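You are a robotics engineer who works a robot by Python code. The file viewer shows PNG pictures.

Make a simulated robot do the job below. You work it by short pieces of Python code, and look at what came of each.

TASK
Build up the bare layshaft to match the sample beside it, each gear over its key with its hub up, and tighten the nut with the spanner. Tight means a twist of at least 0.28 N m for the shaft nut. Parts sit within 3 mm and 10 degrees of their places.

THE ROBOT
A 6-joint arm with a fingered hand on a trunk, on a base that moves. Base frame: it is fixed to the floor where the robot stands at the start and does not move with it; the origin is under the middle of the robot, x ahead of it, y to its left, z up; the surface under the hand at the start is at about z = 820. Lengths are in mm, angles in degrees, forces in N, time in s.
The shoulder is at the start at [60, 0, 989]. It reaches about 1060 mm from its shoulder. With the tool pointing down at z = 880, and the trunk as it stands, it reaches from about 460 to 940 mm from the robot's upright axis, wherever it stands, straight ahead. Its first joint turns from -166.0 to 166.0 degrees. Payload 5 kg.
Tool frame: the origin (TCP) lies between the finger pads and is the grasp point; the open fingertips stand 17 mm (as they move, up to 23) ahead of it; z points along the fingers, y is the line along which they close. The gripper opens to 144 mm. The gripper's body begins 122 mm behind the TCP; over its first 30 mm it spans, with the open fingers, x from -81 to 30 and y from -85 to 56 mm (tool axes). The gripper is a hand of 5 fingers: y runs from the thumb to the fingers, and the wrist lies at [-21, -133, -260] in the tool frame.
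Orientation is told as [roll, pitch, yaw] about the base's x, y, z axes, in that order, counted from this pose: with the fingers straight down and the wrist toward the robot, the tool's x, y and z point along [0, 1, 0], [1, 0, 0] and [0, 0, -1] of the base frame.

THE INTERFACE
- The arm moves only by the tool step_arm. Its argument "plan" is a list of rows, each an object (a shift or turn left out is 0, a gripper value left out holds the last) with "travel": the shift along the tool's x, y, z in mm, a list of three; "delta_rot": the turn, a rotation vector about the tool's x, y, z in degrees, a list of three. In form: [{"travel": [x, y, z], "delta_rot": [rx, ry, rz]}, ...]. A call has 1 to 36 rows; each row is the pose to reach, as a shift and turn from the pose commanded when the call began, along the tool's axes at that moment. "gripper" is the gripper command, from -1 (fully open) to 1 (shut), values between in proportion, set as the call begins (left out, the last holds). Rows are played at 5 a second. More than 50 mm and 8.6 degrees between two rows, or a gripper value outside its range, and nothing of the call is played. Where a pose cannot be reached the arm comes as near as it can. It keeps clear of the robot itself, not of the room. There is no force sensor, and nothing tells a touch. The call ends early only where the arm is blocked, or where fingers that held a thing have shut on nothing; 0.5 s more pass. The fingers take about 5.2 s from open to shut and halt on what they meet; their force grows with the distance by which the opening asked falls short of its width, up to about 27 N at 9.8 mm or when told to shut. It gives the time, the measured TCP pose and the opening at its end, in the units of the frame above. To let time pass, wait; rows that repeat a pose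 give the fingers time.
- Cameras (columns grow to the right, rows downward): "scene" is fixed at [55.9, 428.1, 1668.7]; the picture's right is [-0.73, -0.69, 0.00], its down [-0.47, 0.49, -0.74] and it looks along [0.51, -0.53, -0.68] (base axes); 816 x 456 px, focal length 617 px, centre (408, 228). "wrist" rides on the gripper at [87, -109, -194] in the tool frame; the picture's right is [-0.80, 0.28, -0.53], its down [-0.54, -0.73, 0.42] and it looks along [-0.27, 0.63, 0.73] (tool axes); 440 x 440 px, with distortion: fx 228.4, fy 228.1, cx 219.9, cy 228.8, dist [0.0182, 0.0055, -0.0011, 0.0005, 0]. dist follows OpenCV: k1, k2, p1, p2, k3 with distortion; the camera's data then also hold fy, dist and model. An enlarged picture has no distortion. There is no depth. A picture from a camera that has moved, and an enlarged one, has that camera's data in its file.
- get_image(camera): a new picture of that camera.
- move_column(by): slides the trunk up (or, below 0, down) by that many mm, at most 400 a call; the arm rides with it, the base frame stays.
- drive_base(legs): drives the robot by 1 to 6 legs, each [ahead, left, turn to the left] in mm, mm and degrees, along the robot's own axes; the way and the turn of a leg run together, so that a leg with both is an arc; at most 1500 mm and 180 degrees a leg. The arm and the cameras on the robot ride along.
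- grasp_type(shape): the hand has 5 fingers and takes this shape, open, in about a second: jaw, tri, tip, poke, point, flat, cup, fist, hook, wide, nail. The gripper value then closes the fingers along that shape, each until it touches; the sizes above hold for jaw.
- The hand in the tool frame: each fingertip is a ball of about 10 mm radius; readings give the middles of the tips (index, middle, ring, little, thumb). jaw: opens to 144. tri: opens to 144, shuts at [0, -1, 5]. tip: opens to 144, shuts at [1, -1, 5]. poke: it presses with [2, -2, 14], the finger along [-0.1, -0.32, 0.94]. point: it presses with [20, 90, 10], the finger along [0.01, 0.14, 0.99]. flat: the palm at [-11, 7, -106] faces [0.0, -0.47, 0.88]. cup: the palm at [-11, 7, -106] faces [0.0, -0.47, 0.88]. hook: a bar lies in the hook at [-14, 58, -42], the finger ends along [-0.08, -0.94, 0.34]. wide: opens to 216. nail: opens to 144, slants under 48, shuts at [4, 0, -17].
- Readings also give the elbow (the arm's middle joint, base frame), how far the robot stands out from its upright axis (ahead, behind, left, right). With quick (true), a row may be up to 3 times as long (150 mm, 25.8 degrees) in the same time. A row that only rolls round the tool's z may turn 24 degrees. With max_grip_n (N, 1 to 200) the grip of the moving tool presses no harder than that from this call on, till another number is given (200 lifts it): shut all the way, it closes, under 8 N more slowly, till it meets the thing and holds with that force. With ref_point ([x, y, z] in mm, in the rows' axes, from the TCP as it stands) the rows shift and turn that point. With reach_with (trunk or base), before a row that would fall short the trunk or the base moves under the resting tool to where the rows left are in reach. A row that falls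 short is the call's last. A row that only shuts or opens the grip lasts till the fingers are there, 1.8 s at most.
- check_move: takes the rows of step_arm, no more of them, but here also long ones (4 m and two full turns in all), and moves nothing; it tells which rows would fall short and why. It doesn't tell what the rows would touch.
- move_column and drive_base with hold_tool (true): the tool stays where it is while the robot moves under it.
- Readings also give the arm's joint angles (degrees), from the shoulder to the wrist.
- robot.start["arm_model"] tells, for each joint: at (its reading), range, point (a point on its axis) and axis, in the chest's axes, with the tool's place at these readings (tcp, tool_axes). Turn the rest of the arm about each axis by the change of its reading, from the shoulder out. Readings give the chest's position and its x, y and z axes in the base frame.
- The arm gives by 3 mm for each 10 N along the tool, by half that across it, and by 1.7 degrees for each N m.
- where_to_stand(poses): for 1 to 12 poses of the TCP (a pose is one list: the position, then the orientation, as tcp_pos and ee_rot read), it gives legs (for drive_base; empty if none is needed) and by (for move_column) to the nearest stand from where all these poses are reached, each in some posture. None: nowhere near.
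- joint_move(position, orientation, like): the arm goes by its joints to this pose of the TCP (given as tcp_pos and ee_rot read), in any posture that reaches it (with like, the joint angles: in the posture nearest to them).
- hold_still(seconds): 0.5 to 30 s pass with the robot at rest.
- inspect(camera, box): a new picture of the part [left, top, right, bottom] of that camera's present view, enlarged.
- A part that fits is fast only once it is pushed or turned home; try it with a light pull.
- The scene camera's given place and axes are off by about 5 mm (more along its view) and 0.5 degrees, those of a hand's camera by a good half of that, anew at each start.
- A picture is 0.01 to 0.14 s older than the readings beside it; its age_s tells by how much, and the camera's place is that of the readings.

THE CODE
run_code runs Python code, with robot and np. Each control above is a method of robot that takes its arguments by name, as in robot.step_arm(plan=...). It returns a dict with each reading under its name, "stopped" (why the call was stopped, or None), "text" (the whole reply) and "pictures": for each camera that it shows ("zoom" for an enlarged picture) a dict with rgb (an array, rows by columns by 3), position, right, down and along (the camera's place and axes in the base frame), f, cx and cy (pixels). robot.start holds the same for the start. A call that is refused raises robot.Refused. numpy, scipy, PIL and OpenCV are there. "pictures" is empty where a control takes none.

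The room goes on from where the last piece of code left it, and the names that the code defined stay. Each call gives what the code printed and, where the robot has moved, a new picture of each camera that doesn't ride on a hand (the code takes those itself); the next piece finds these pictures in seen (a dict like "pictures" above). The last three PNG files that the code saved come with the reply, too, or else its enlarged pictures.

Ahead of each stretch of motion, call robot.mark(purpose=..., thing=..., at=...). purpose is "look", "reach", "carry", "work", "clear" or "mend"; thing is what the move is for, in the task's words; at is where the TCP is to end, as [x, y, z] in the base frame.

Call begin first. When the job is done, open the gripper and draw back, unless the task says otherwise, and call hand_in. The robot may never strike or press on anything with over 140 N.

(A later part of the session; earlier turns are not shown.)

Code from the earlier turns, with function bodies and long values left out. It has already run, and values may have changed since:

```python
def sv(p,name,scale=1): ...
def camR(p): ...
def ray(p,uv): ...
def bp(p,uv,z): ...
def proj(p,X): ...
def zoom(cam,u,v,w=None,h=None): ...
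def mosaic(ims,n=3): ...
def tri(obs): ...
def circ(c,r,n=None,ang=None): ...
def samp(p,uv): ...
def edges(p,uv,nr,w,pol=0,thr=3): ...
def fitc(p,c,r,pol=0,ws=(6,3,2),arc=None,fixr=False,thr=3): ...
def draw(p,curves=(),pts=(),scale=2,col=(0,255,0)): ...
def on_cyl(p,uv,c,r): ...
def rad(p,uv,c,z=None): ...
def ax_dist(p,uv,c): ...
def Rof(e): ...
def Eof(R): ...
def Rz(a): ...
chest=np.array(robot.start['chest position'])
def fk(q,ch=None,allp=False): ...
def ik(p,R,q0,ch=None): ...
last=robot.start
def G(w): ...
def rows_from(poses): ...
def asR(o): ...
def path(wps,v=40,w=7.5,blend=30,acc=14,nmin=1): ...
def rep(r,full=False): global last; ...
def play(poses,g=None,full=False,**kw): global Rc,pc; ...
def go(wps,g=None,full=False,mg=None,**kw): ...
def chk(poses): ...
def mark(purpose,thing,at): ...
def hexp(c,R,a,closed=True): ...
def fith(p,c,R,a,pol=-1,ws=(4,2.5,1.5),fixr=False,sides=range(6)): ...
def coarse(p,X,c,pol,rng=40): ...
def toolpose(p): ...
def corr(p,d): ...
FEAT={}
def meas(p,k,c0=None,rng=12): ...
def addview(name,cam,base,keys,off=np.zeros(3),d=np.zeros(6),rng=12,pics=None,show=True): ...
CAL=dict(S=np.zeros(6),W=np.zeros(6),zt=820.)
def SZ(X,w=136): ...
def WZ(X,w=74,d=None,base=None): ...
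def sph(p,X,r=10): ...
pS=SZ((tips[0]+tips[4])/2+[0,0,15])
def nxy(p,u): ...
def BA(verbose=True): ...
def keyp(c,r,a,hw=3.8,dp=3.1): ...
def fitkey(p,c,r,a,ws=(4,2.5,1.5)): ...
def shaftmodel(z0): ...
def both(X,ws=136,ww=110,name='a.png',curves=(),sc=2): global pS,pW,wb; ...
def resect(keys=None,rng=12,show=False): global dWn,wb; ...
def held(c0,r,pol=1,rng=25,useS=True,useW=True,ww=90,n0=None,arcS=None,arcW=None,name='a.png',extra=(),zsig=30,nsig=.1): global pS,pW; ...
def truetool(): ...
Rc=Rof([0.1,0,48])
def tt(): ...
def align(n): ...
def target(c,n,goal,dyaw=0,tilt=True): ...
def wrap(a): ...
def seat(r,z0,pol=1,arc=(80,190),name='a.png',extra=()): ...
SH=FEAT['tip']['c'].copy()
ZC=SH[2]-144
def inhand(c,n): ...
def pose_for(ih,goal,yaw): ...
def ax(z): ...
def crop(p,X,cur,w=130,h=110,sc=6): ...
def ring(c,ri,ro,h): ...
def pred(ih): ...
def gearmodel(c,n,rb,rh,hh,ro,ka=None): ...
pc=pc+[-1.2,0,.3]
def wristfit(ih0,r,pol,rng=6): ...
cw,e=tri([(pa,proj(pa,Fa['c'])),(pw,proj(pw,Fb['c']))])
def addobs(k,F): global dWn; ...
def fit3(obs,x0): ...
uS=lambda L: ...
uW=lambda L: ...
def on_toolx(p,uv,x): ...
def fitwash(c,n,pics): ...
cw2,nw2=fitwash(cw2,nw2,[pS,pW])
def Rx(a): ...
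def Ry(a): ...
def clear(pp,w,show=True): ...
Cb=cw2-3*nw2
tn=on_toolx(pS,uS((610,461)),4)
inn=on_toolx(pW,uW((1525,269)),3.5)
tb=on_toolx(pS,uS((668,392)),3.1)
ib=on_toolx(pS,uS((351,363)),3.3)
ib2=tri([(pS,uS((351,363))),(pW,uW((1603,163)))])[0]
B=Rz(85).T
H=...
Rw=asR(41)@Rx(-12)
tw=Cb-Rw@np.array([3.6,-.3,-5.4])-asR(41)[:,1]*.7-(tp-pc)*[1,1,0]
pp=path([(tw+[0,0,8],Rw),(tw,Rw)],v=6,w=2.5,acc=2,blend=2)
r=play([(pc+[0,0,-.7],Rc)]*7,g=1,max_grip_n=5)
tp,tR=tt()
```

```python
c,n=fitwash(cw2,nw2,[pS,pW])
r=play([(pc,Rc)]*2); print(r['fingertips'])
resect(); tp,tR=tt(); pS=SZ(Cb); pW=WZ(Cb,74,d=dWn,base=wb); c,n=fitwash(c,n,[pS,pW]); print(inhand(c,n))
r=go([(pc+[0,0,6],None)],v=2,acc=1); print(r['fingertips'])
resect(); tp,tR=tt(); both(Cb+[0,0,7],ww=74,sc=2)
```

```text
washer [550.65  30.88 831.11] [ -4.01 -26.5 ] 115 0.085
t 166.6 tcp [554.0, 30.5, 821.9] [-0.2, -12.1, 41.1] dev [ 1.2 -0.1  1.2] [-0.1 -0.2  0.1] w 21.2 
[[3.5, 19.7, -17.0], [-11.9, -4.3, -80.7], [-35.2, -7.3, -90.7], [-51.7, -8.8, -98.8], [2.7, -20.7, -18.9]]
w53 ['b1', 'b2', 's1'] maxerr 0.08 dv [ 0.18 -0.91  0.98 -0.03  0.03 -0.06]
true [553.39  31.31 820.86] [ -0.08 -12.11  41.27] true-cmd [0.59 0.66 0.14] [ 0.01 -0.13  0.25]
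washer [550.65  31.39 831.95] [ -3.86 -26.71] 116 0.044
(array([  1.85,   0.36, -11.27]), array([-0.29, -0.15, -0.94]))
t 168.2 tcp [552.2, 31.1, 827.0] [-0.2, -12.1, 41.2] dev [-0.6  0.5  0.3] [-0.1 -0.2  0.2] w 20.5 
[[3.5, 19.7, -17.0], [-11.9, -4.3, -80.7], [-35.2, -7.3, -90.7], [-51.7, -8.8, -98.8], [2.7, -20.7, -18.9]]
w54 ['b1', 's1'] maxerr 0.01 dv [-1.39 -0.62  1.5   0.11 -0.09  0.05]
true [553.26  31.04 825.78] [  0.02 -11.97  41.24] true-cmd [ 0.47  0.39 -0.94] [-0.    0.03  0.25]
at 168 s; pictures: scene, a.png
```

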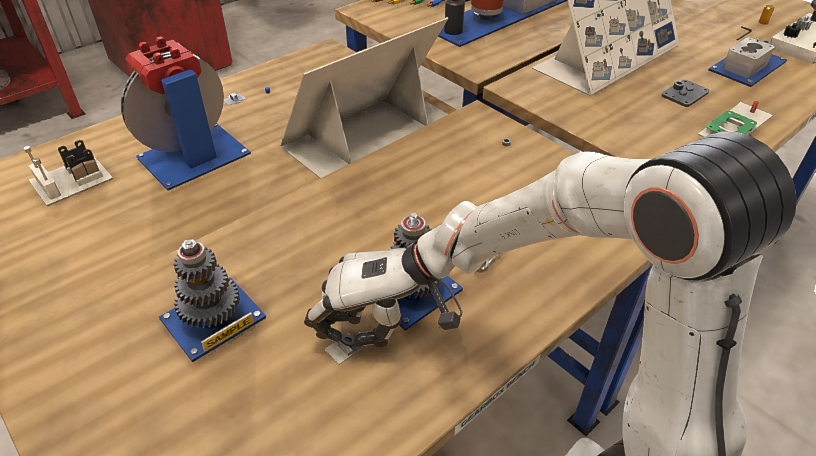

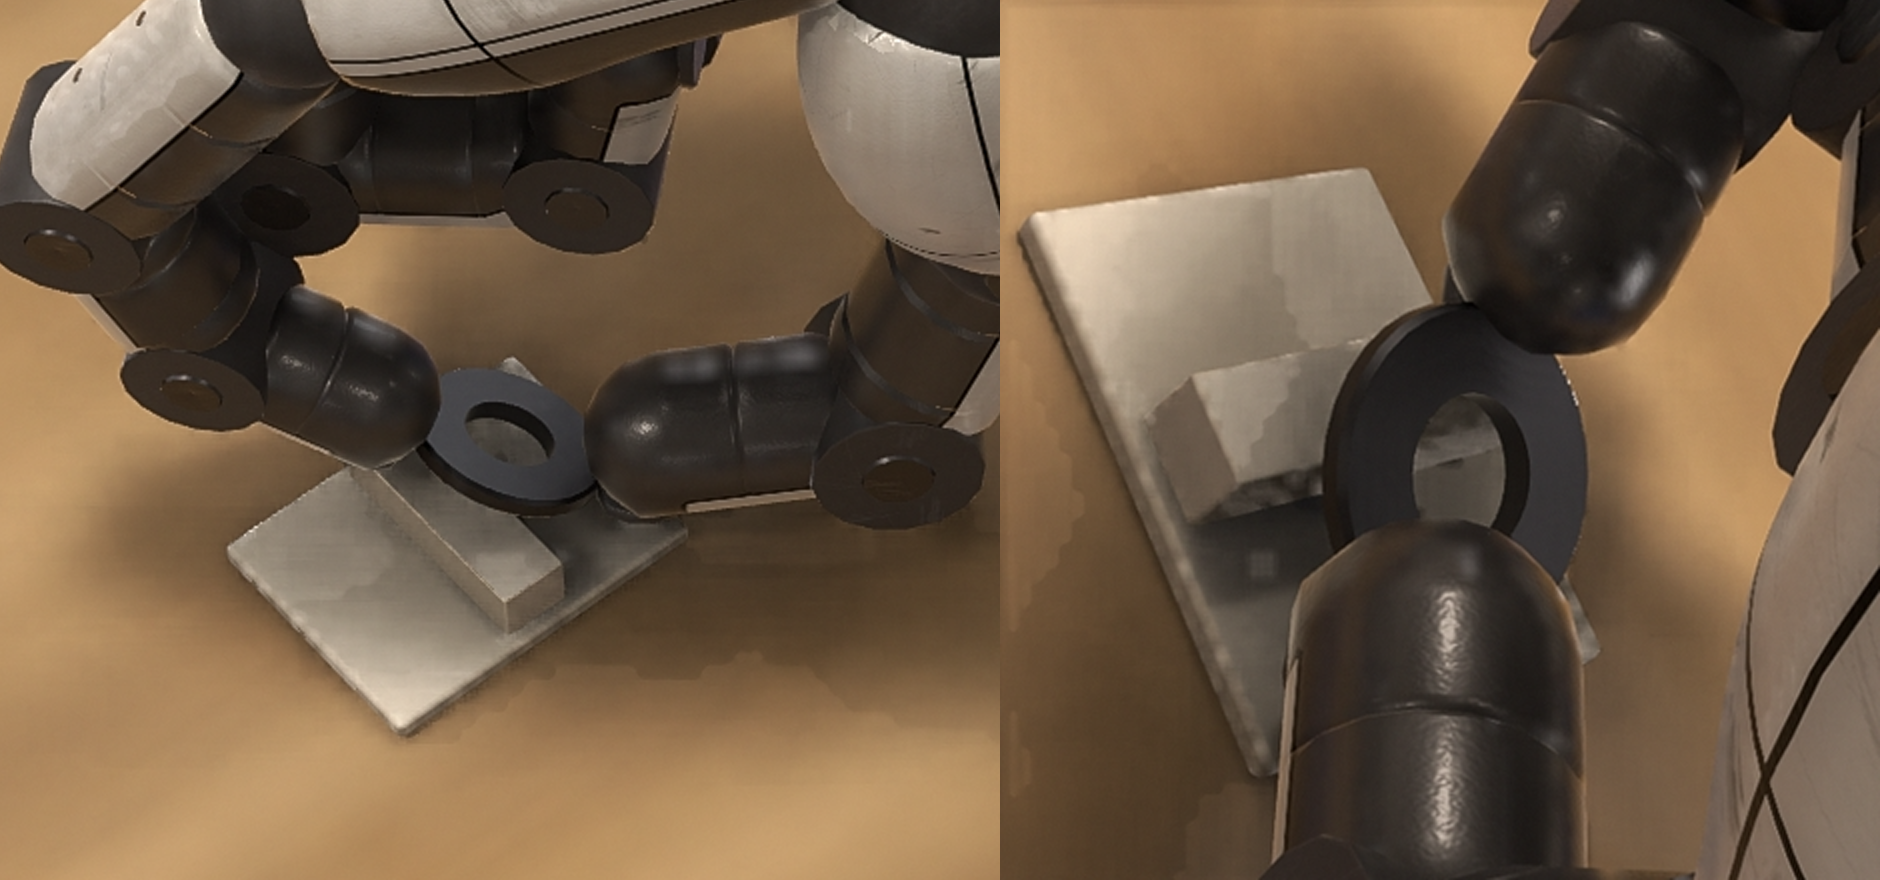

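```python
c,n=fitwash(c+[0,0,4.9],n,[pS,pW]); ih=inhand(c,n); print(ih)
def pose_for(ih,goal,yaw):
    R=asR(yaw); R=align(R@ih[1])@R; return np.asarray(goal,float)-R@ih[0],R
p1,R1=pose_for(ih,ax(SH[2]+3+16),35); print(p1,Eof(R1)); mark('carry','washer',p1-[0,0,25])
pp=path([(pc+[0,0,25],Rc),([555,15,915],R1)],v=22,w=5,acc=3,blend=15); chk(pp); clear(pp,25)
r=play(pp); print(r['fingertips'])
resect(); tt(); c,n=pred(ih); both(c,ww=74,sc=1); c,n=fitwash(c,n,[pS,WZ(c,74,d=dWn,base=wb)]); print(inhand(c,n))
```

```text
washer [550.62  31.85 837.06] [ -7.88 -28.07] 54 0.077
(array([  2.36,   0.92, -11.34]), array([-0.26, -0.22, -0.94]))
[ 555.87 -135.64 1013.13] [-15.66  12.92  33.22]
rows 15 ik err 0.0 max dq 13.5 end [ -2.  -3.   0. 119.  -8.  41. -50.]
clear [17. 19. 21. 28. 38. 49. 62. 73. 72. 72. 73. 74. 75. 76. 76.]
t 171.5 tcp [554.6, 15.5, 915.6] [-16.1, 12.9, 33.1] dev [-0.4  0.5  0.6] [-0.3 -0.2 -0. ] w 19.1 
[[4.1, 19.8, -16.5], [-11.9, -4.3, -80.7], [-35.2, -7.3, -90.7], [-51.7, -8.8, -98.8], [2.4, -19.9, -17.8]]
w55 ['b2', 's1', 's2'] maxerr 0.01 dv [ 0.04 -0.01  0.03  0.01 -0.03 -0.11]
true [555.31  15.62 914.79] [-15.87  12.95  33.09] true-cmd [ 0.31  0.62 -0.21] [-0.18 -0.08 -0.08]
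washer [554.9   21.11 924.73] [5.11 6.96] 141 0.032
(array([  1.82,   0.36, -11.21]), array([-0.22, -0.08, -0.97]))
at 172 s; pictures: scene, a.png
```

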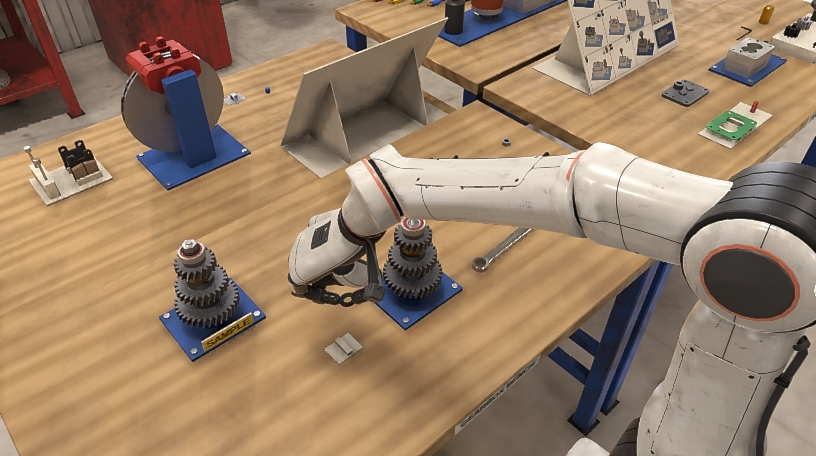

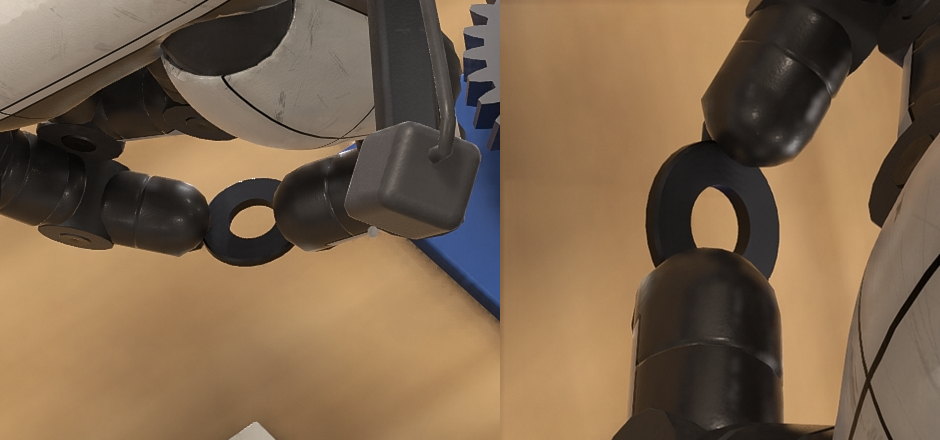

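```python
nn=np.array([-.21,-.10,-.97]); ih=(np.array([1.9,.4,-11.2]),nn/np.linalg.norm(nn))
p1,R1=pose_for(ih,ax(SH[2]+3+9),38)
pp=path([([555,-50,1022],R1),(p1+[0,0,14],R1),(p1,R1)],v=26,acc=3.5,blend=25); chk(pp)
print(np.array([[np.hypot(*((p+R@ih[0])[:2]-SH[:2])),(p+R@ih[0])[2]-SH[2]] for p,R in pp]).T.round(0))
r=play(pp); print(r['fingertips'])
resect(); tt(); c,n=pred(ih); pS=SZ(c); pW=WZ(c,74,d=dWn,base=wb); c,n=fitwash(c,n,[pS,pW]); print(inhand(c,n),c-SH)
def show2(cur,name='a.png'): sv(np.hstack([draw(pS,cur)[16:896,316:1316],draw(pW,cur)]),name)
show2([circ(c,13.7,n),circ(c,6.5,n),circ(c-3*n,6.5,n)])
```

```text
rows 16 ik err 0.0 max dq 5.5 end [ 24.  -3.   0. 108.  11.  62. -95.]
[[149. 146. 142. 136. 128. 119. 107.  94.  75.  54.  36.  21.  10.   4.   1.   0.]
 [-78. -73. -66. -56. -44. -28. -10.  11.  26.  28.  27.  26.  23.  17.  13.  12.]]
t 175.1 tcp [557.8, -135.1, 1006.0] [-12.3, 5.7, 37.4] dev [ 0.8 -1.4  0.5] [-0.  -0.1  0. ] w 18.6 
[[4.1, 19.8, -16.5], [-11.9, -4.3, -80.7], [-35.2, -7.3, -90.7], [-51.7, -8.8, -98.8], [3.0, -21.1, -18.4]]
w56 ['b1', 'b2', 'b3', 's2', 's3'] maxerr 0.04 dv [-0.4  -1.32 -0.69  0.06 -0.11  0.07]
true [ 557.59 -134.84 1005.55] [-12.04   5.61  37.35] true-cmd [ 0.56 -1.17  0.05] [ 0.22 -0.01 -0.05]
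washer [ 556.31 -130.89 1015.17] [-0.19 -0.63] 147 0.03
(array([  1.81,   0.43, -10.32]), array([-0.21, -0.11, -0.97])) [ 0.68 -1.46 11.23]
at 175 s; pictures: scene, a.png
```

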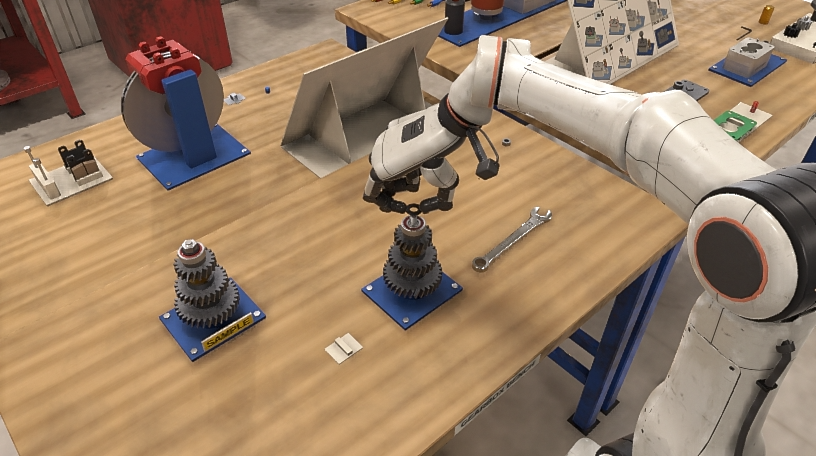

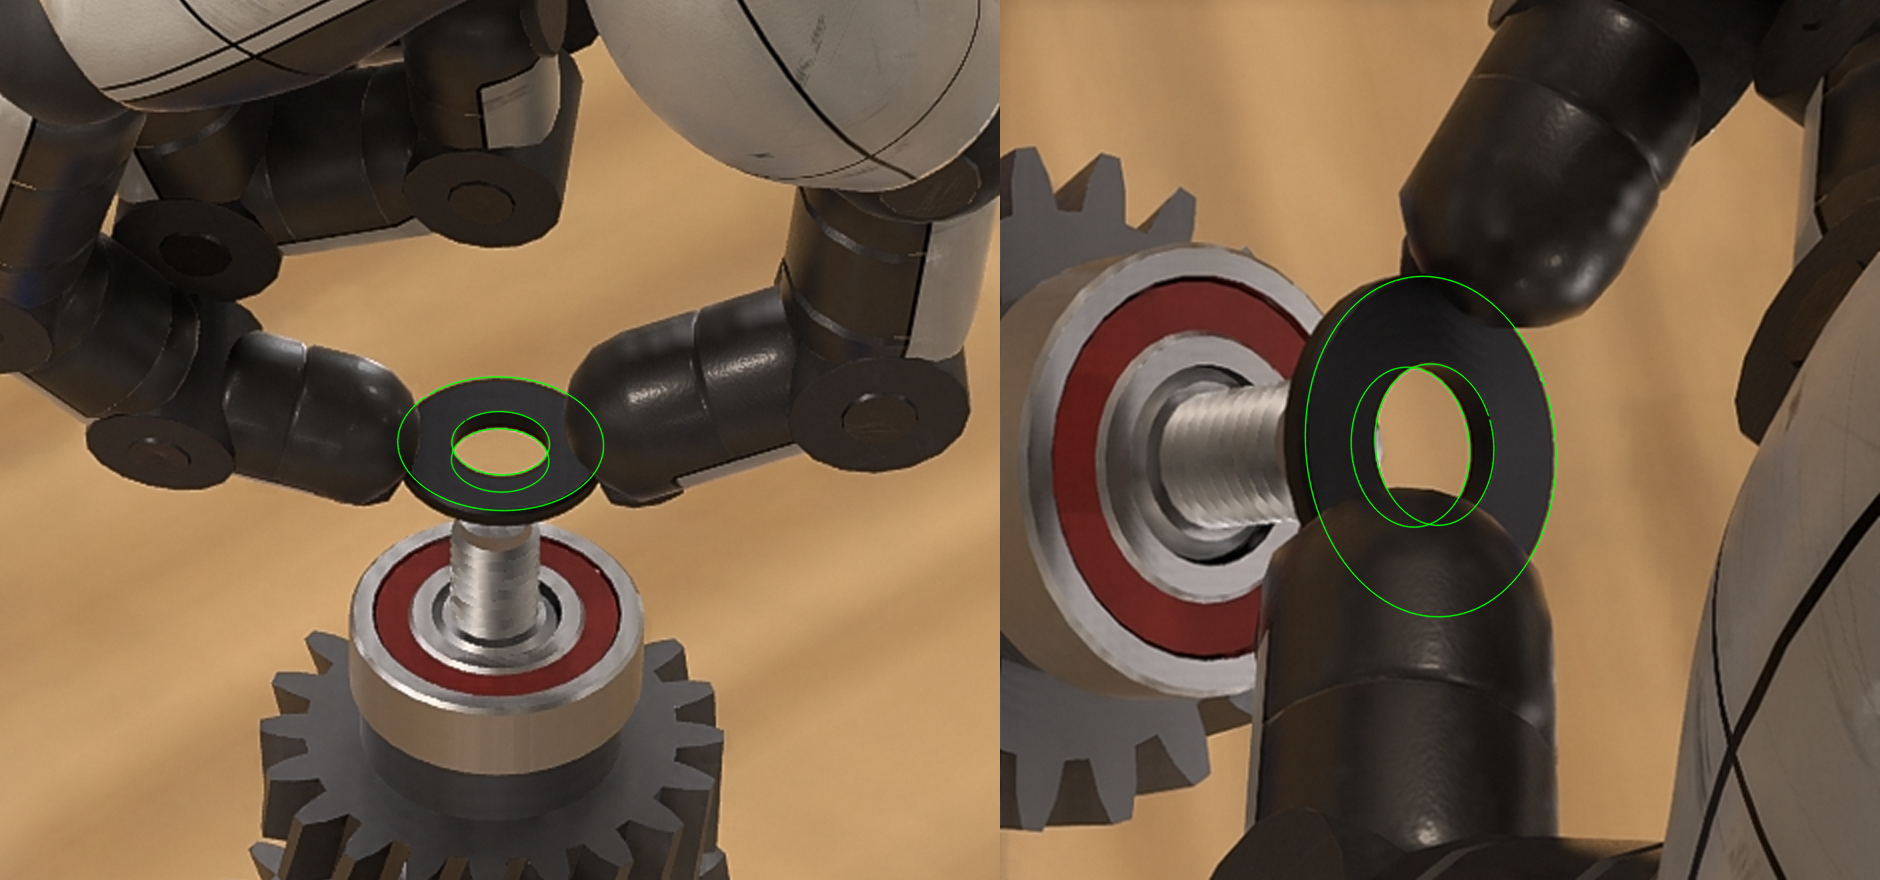

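```python
ih=inhand(c,n); p1,R1=target(c,n,ax(SH[2]+3+1.0),tilt=False)
r=go([([p1[0],p1[1],pc[2]-2],R1),(p1,R1)],v=3,acc=1.2,blend=1)
resect(); tt(); c,n=pred(ih); pS=SZ(c); pW=WZ(c,74,d=dWn,base=wb); c,n=fitwash(c,n,[pS,pW]); print(c-SH)
show2([circ(c,13.7,n),circ(c,6.5,n),circ(c-3*n,6.5,n)])
```

```text
t 176.5 tcp [556.8, -131.6, 998.7] [-12.3, 5.6, 37.4] dev [0.5 0.6 0.4] [ 0.  -0.2  0. ] w 18.6 
w57 ['b1', 'b2', 'b3', 's2', 's3'] maxerr 0.05 dv [-0.52 -0.7   0.47  0.04 -0.06  0.05]
true [ 556.44 -131.9   997.38] [-12.06   5.64  37.35] true-cmd [ 0.09  0.31 -0.88] [ 0.19  0.01 -0.05]
washer [ 554.98 -127.83 1007.46] [ 0.19 -0.32] 140 0.087
[-0.64  1.6   3.52]
at 177 s; pictures: scene, a.png
```

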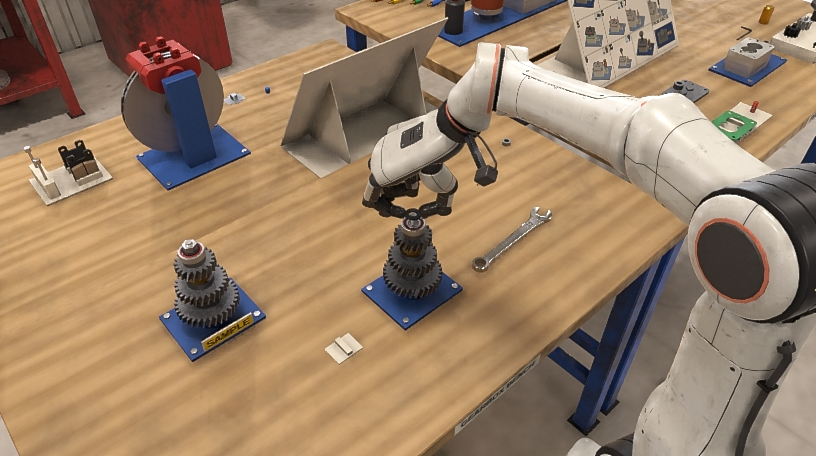

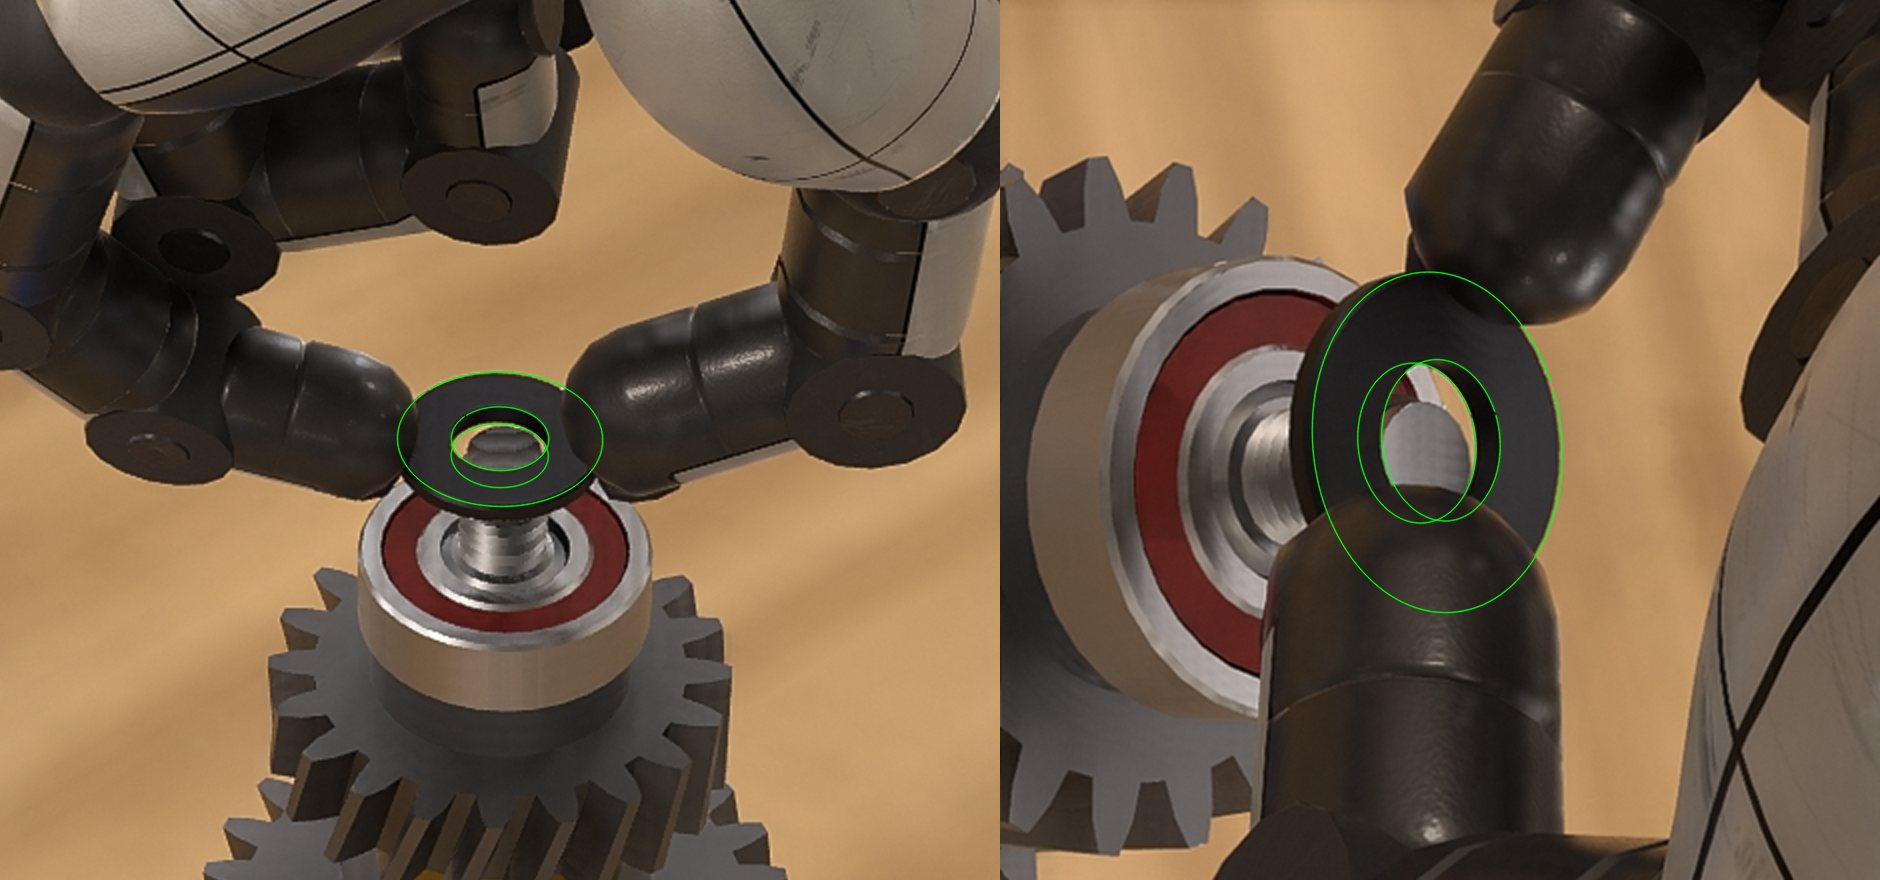

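```python
r=play([(pc+[.35,-.85,0],Rc)]*2)
resect(); tt(); c,n=pred(ih); pS=SZ(c); pW=WZ(c,74,d=dWn,base=wb); c,n=fitwash(c,n,[pS,pW]); print(c-SH)
if np.hypot(*(c-SH)[:2])<.9:
    d=(SH-c)*[.5,.5,0]; r=go([(pc+d+[0,0,-(c[2]-3-(ZC+126+4.5))],None)],v=2.5,acc=.8)
    resect(); tt(); c,n=pred(ih); pS=SZ(c); pW=WZ(c,74,d=dWn,base=wb); print(c-ax(ZC+129))
show2([circ(c,13.7,n)])
```

```text
t 177.0 tcp [556.2, -132.4, 997.5] [-12.3, 5.6, 37.4] dev [-0.5  0.7 -0.8] [ 0.  -0.2  0. ] w 18.6 
w58 ['b1', 'b2', 'b3', 's2', 's3'] maxerr 0.05 dv [ 0.33 -0.39  0.3   0.04  0.02 -0.02]
true [ 556.48 -133.12  997.47] [-12.13   5.64  37.35] true-cmd [-0.22 -0.07 -0.8 ] [ 0.13 -0.04 -0.05]
washer [ 555.36 -129.22 1006.94] [-0.32 -0.6 ] 141 0.038
[-0.27  0.21  3.  ]
t 179.0 tcp [556.5, -133.2, 984.6] [-12.3, 5.6, 37.4] dev [-0.3 -0.  -0.2] [ 0.  -0.2  0. ] w 18.6 
w59 ['b1', 'b2', 'b3', 's2', 's3'] maxerr 0.08 dv [ 0.04 -1.62  0.22  0.04 -0.01  0.12]
true [ 557.1  -133.63  984.9 ] [-12.13   5.64  37.36] true-cmd [ 0.27 -0.47  0.14] [ 0.14 -0.04 -0.04]
[ 0.19 -0.23  5.58]
at 179 s; pictures: scene, a.png
```

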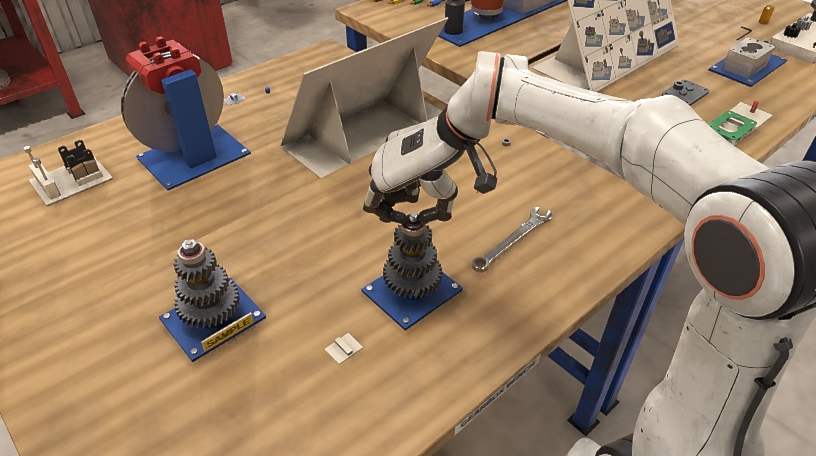

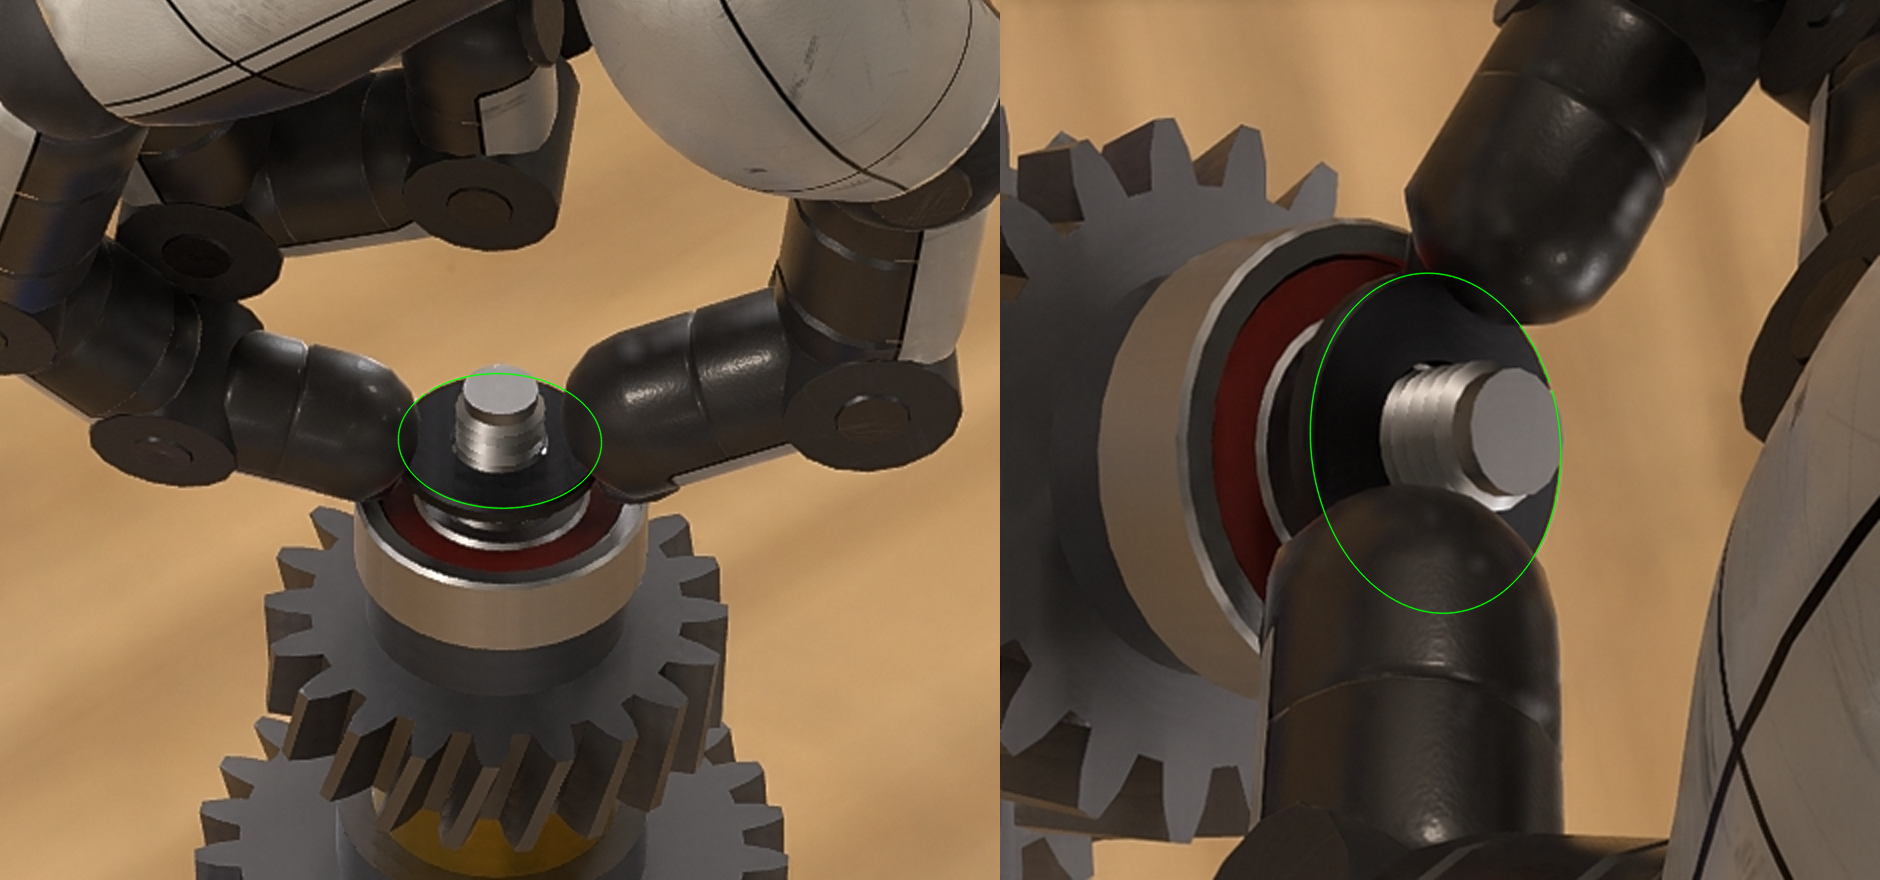

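```python
mark('clear','washer',ax(1025))
r=play([(pc,Rc)],g=G(34),max_grip_n=200)
r=go([(pc+[0,0,38],asR(32)@Ry(0))],v=20,w=5,acc=6)
resect(); c=ax(ZC+129.2); pS=SZ(c); pW=WZ(c,74,d=dWn,base=wb); c,n=fitwash(c,np.array([0,0,1.]),[pS,pW]); print(c-ax(ZC+129)); show2([circ(ax(ZC+129),13.7)])
cn=FEAT['nut']['c']; pn=SZ(cn); F=fith(pn,cn,10.97,4.5,pol=0); print(cn,F['c'],F['r'],F['a'],F['n']); NA=F['a']
for yaw in (NA-30,NA-90):
    for dz in (0,50,100,150):
        for roll in (0,-2,-4,-6):
            q,e=ik(np.array([cn[0],cn[1],822.]),asR(yaw)@Rx(roll),np.array([43,65,0,30,10,40,-40.]) if yaw>-50 else np.array([36,65,0,30,-30,50,50.]),chest+[1,-2,dz-1]); print(round(yaw),dz,roll,q.round(0),round(e,1))
print(robot.where_to_stand(poses=[[float(cn[0]),float(cn[1]),822.,0,0,float(NA-30)],[float(cn[0]),float(cn[1]),870.,0,0,float(NA-30)]])['text'])
```

```text
t 180.7 tcp [556.5, -133.2, 984.6] [-12.3, 5.6, 37.4] dev [-0.3 -0.  -0.2] [ 0.  -0.2  0. ] w 33.9 
t 182.4 tcp [556.3, -132.4, 1022.8] [0.0, 0.0, 32.0] dev [-0.5  0.8  0. ] [0. 0. 0.] w 33.9 
w60 ['b1', 'b2', 'b3', 's2', 'b0', 's3'] maxerr 0.09 dv [ 0.09 -1.03 -0.83 -0.09  0.05 -0.04]
washer [ 555.4  -130.2   989.11] [-0.19  0.57] 149 0.062
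[-0.22 -0.78  0.17]
[ 708.06 -621.03  829.98] [ 708.02 -621.01  829.98] 11.087787602913869 4.8863740846390495 61
-25 0 0 [ 48.  77.   0.  12.  -2.  66. -46.] 12.4
-25 0 -2 [ 49.  77.   0.  12.   0.  64. -46.] 6.0
-25 0 -4 [ 49.  75.   0.  15.   3.  61. -47.] 0.0
-25 0 -6 [ 49.  68.   0.  29.  10.  52. -49.] 0.0
-25 50 0 [ 48.  81.   0.  12.   0.  62. -46.] 9.3
-25 50 -2 [ 49.  81.   0.  12.   2.  61. -47.] 3.0
-25 50 -4 [ 49.  75.   0.  24.   8.  53. -48.] 0.0
-25 50 -6 [ 49.  70.   0.  32.  14.  46. -51.] 0.0
-25 100 0 [ 48.  84.   0.  12.   2.  58. -46.] 8.5
-25 100 -2 [ 49.  85.   0.  12.   4.  57. -47.] 2.3
-25 100 -4 [ 49.  78.   0.  25.  11.  48. -49.] 0.0
-25 100 -6 [ 49.  74.   0.  33.  17.  42. -52.] 0.0
-25 150 0 [ 48.  88.   0.  12.   5.  53. -46.] 10.1
-25 150 -2 [ 49.  88.   0.  12.   7.  52. -47.] 4.1
-25 150 -4 [ 49.  84.   0.  20.  12.  46. -50.] 0.0
-25 150 -6 [ 49.  79.   0.  30.  20.  39. -54.] 0.0
-85 0 0 [ 39.  77.   0.  12. -50.  76.  31.] 16.8
-85 0 -2 [ 38.  77.   0.  12. -52.  75.  33.] 12.0
-85 0 -4 [ 38.  78.   0.  12. -54.  75.  34.] 7.2
-85 0 -6 [ 37.  78.   0.  12. -55.  74.  36.] 2.6
-85 50 0 [ 39.  81.   0.  12. -50.  73.  34.] 13.7
-85 50 -2 [ 38.  81.   0.  12. -52.  72.  36.] 9.0
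-85 50 -4 [ 38.  81.   0.  12. -53.  71.  38.] 4.5
-85 50 -6 [ 37.  82.   0.  12. -55.  71.  39.] 0.0
-85 100 0 [ 39.  84.   0.  12. -49.  69.  38.] 12.9
-85 100 -2 [ 38.  85.   0.  12. -51.  68.  39.] 8.4
-85 100 -4 [ 38.  85.   0.  12. -53.  68.  41.] 4.1
-85 100 -6 [ 37.  84.   0.  15. -56.  66.  44.] 0.0
-85 150 0 [ 39.  88.   0.  12. -49.  65.  41.] 14.6
-85 150 -2 [ 38.  88.   0.  12. -51.  64.  43.] 10.3
-85 150 -4 [ 38.  89.   0.  12. -54.  64.  45.] 6.1
-85 150 -6 [ 37.  89.   0.  12. -56.  63.  47.] 2.1
legs: [[75.0, -225.0, 0.0]]
by: 0.0
at 182 s; pictures: scene, a.png
```

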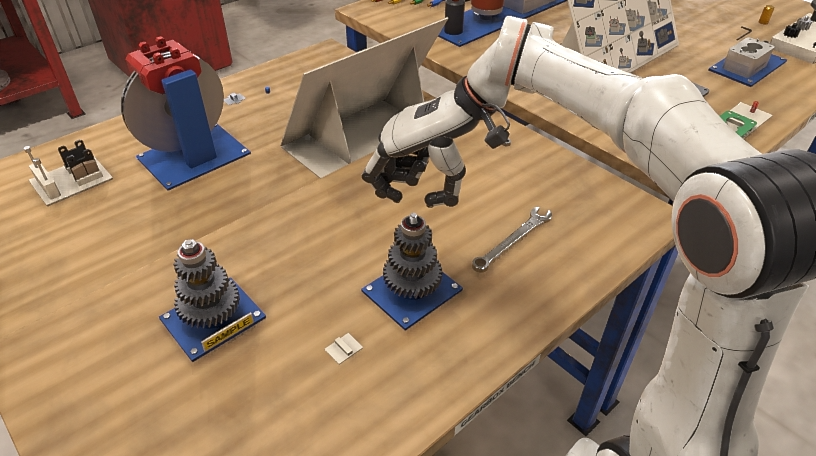

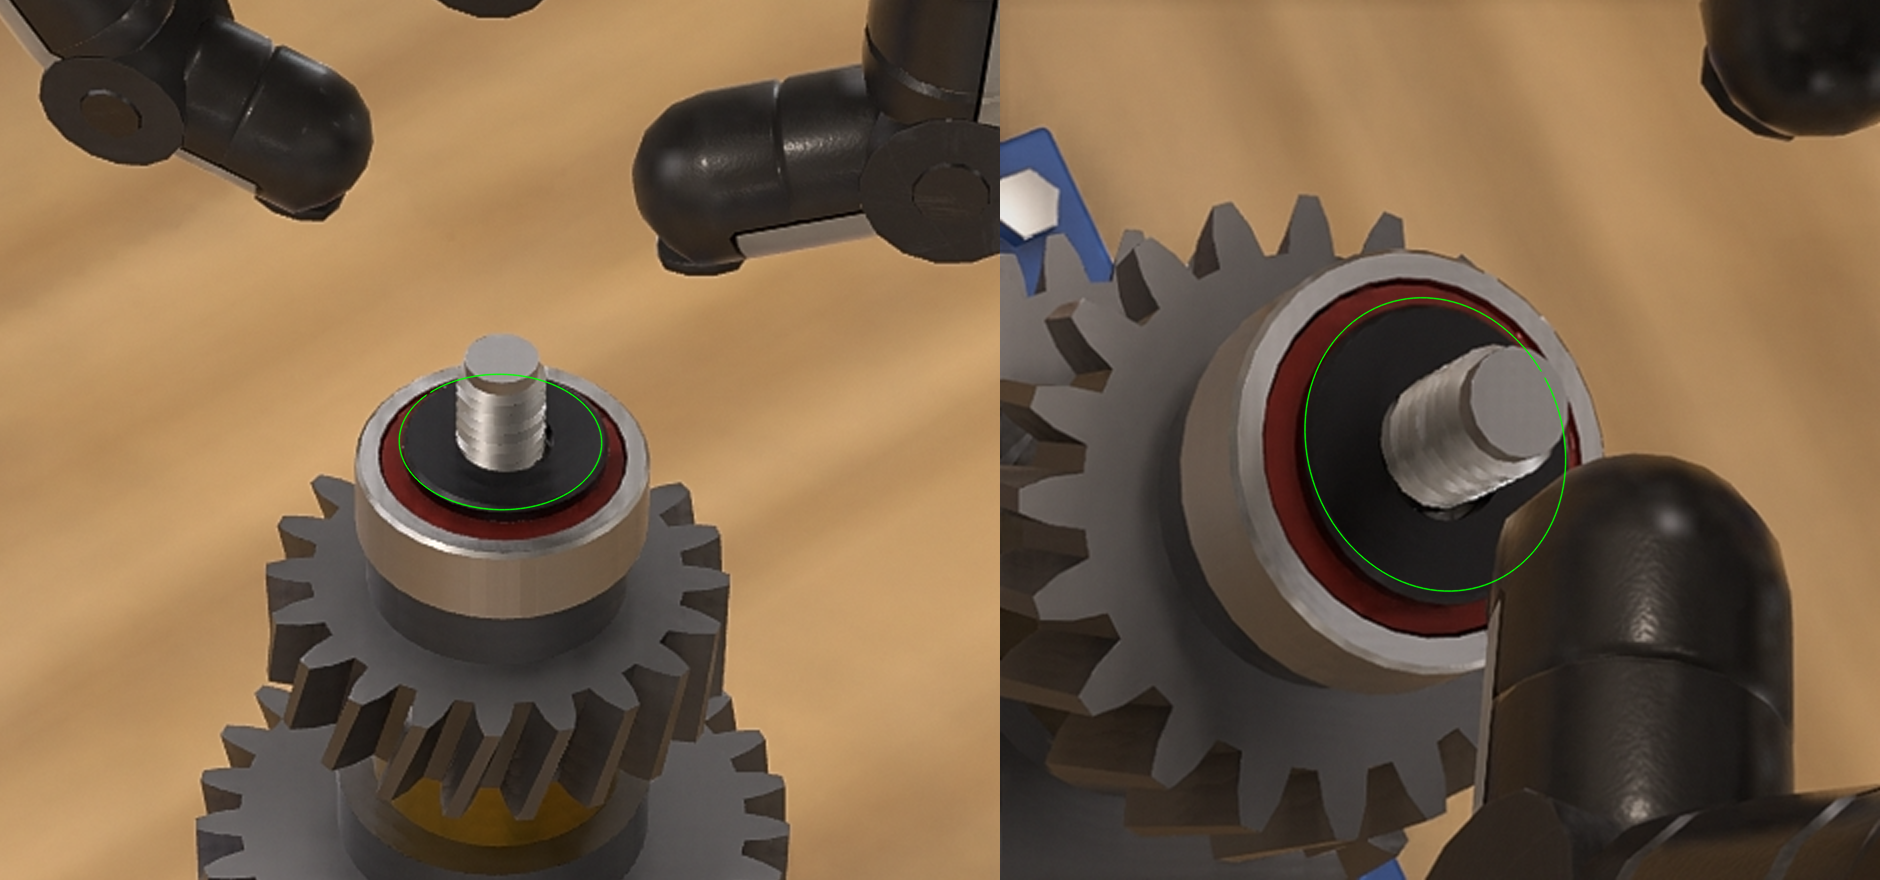

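```python
sc=corr(robot.get_image(camera='scene')['pictures']['scene'],CAL['S'])
print('edge',bp(sc,(540,352),820),bp(sc,(693,217),820),'legs',bp(sc,(585,432),0),bp(sc,(600,421),0),bp(sc,(620,405),0),'bench2',bp(sc,(708,206),820),bp(sc,(812,120),820))
z=corr(zoom('scene',660,370,300),CAL['S']); sv(draw(z,[circ([3,0,h],319) for h in (0,250)]+[circ([3,-90,0],319)]),'a.png')
for dy in (-60,-90,-120):
    q,e=ik(np.array([cn[0],cn[1],822.]),asR(NA-30),np.array([43,65,0,30,10,40,-40.]),chest+[1,-2+dy,-1]); print(dy,q.round(0),e.round(1))
```

```text
edge [ 311.12 -176.43  820.  ] [ 273.37 -676.38  820.  ] legs [ 302.39 -615.31    0.  ] [ 288.68 -677.1     0.  ] [ 272.03 -766.48    0.  ] bench2 [ 265.57 -731.91  820.  ] [  215.7  -1236.74   820.  ]
-60 [ 45.  60.   0.  42.   4.  51. -43.] 0.0
-90 [ 44.  54.   0.  52.   6.  45. -41.] 0.0
-120 [ 42.  50.   0.  60.   7.  41. -38.] 0.0
at 182 s; pictures: a.png
```

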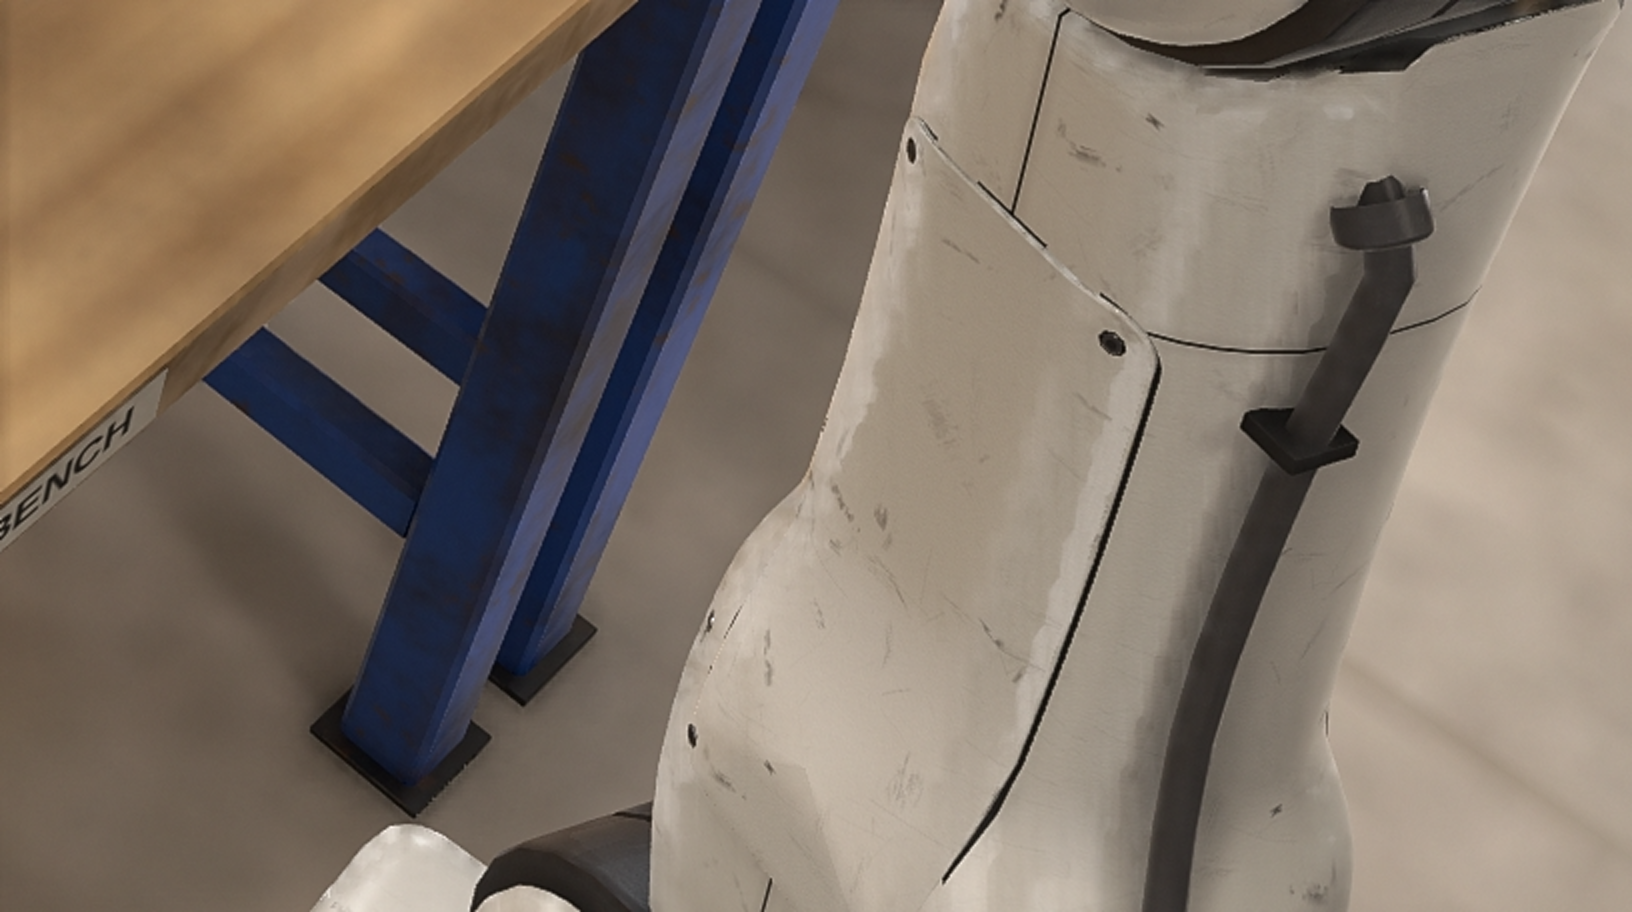

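```python
mark('reach','nut',[cn[0],cn[1],823])
b0_=np.array(last['robot x, y, heading']); tp0,tR0=truetool(); dev0=tp0-pc
r=robot.drive_base(legs=[[0,-70,0]]); print(r['text']); b1_=np.array(r['robot x, y, heading']); last=r
resect(); tp,tR=truetool(); print(b0_,b1_,tp0,tp,Eof(tR0),Eof(tR))
```

```text
clock: 183.7
tcp_pos: [557.7, -199.7, 1023.4]
ee_rot: [0.0, 0.0, 32.0]
grip_width: 33.9
shape: nail
fingertips: [[3.0, 28.2, -16.0], [-13.0, -4.9, -67.2], [-35.0, -9.8, -78.7], [-50.8, -10.9, -88.0], [2.9, -28.4, -17.7]]
joint angles: [29.3, 0.8, 0.0, 102.8, 16.4, 73.0, -95.1]
elbow: [98.6, -89.3, 1341.7]
trunk travel left (down, up): [-398.0, 192.0]
robot x, y, heading: [1.7, -66.7, -0.0]
stands out: [634.0, 319.0, 319.0, 319.0]
chest position: [1.5, -68.3, 987.9]
chest axes: [[1.0, -0.0001, -0.0007], [0.0001, 1.0, 0.0001], [0.0007, -0.0001, 1.0]]
w61 ['b2', 'b3', 's2', 'b0', 's3'] maxerr 0.05 dv [ 0.42 -0.19  0.39  0.03  0.04 -0.  ]
[ 3.4 -0.   0.1] [  1.7 -66.7  -0. ] [ 556.97 -132.61 1022.05] [ 556.97 -200.07 1022.1 ] [ 0.01  0.02 32.  ] [ 0.15  0.05 31.93]
at 184 s; pictures: scene, 832_zoom.png, 833_zoom.png, 834_zoom.png
```

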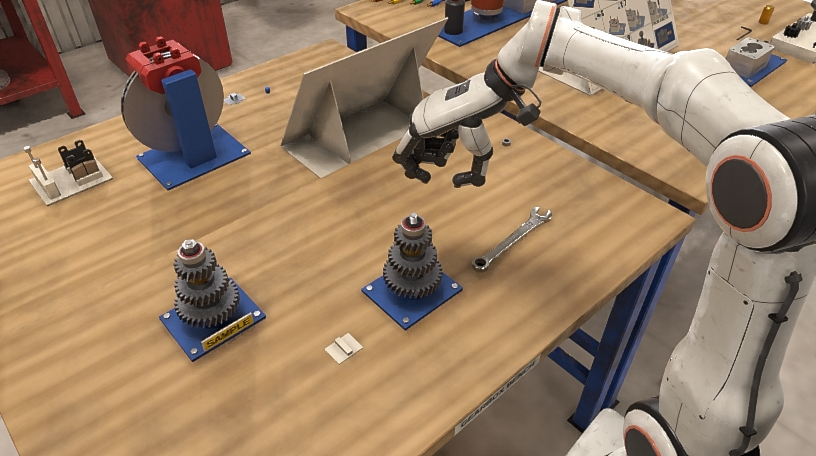

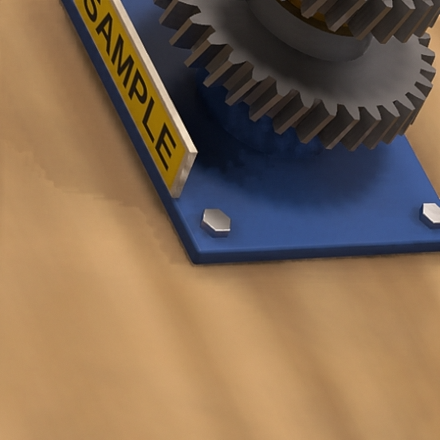

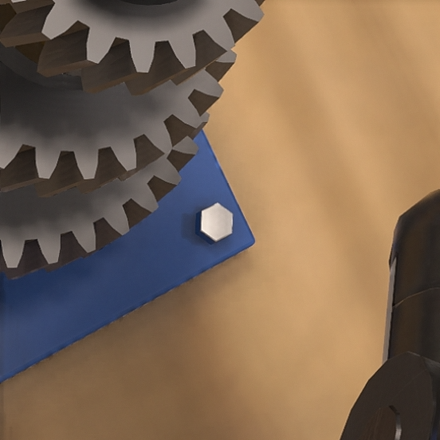

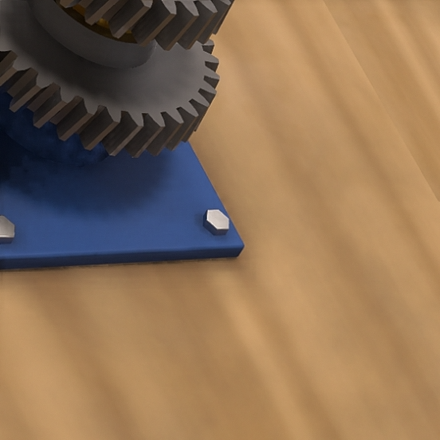

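```python
pc=pc+(tp-tp0); Rc=Rz(-.07)@Rc
r=robot.grasp_type(shape='tip'); rep(r)
yn=NA-30; Rn=asR(yn); tg=np.array([cn[0],cn[1],852.])-Rn@np.array([1,-.5,0])
pp=path([([640,-430,990],0),(tg+[0,0,40],yn),(tg,yn)],v=34,acc=7,blend=40); chk(pp); clear(pp,140)
r=play(pp,g=G(32))
if r['grip_width']>36: r=play([(pc,Rc)],g=G(32))
print(r['fingertips'])
resect(rng=20); tp,tR=tt(); print(tR.T@(cn-tp)); both(cn+[0,0,8],ww=74,sc=2)
```

```text
t 184.6 tcp [557.7, -199.7, 1023.4] [0.0, 0.0, 32.0] dev [0.9 0.9 0.6] [0.  0.  0.1] w 130.5 
rows 20 ik err 0.0 max dq 7.2 end [ 45.  58.   0.  42.   2.  54. -42.]
clear [ 44.  50.  64.  82. 111. 145. 181. 212. 235. 250. 259. 268. 280. 295. 311. 327. 334. 334. 332. 331.]
t 189.9 tcp [707.8, -620.8, 851.1] [-0.1, 0.1, -25.1] dev [-0.3  1.4 -0.9] [-0.   0.1  0. ] w 32.1 
[[1.0, 25.0, 4.6], [-12.3, -5.2, -67.8], [-35.0, -9.8, -78.7], [-51.5, -12.2, -87.9], [0.1, -26.4, 3.8]]
w62 ['nut'] maxerr 0.01 dv [ 0.78  1.47 -0.13 -0.1   0.07 -0.02]
true [ 706.89 -621.66  850.27] [ -0.13   0.18 -25.18] true-cmd [-1.2   0.49 -1.73] [-0.05  0.22 -0.07]
[ 1.11  0.85 20.28]
at 190 s; pictures: scene, a.png
```

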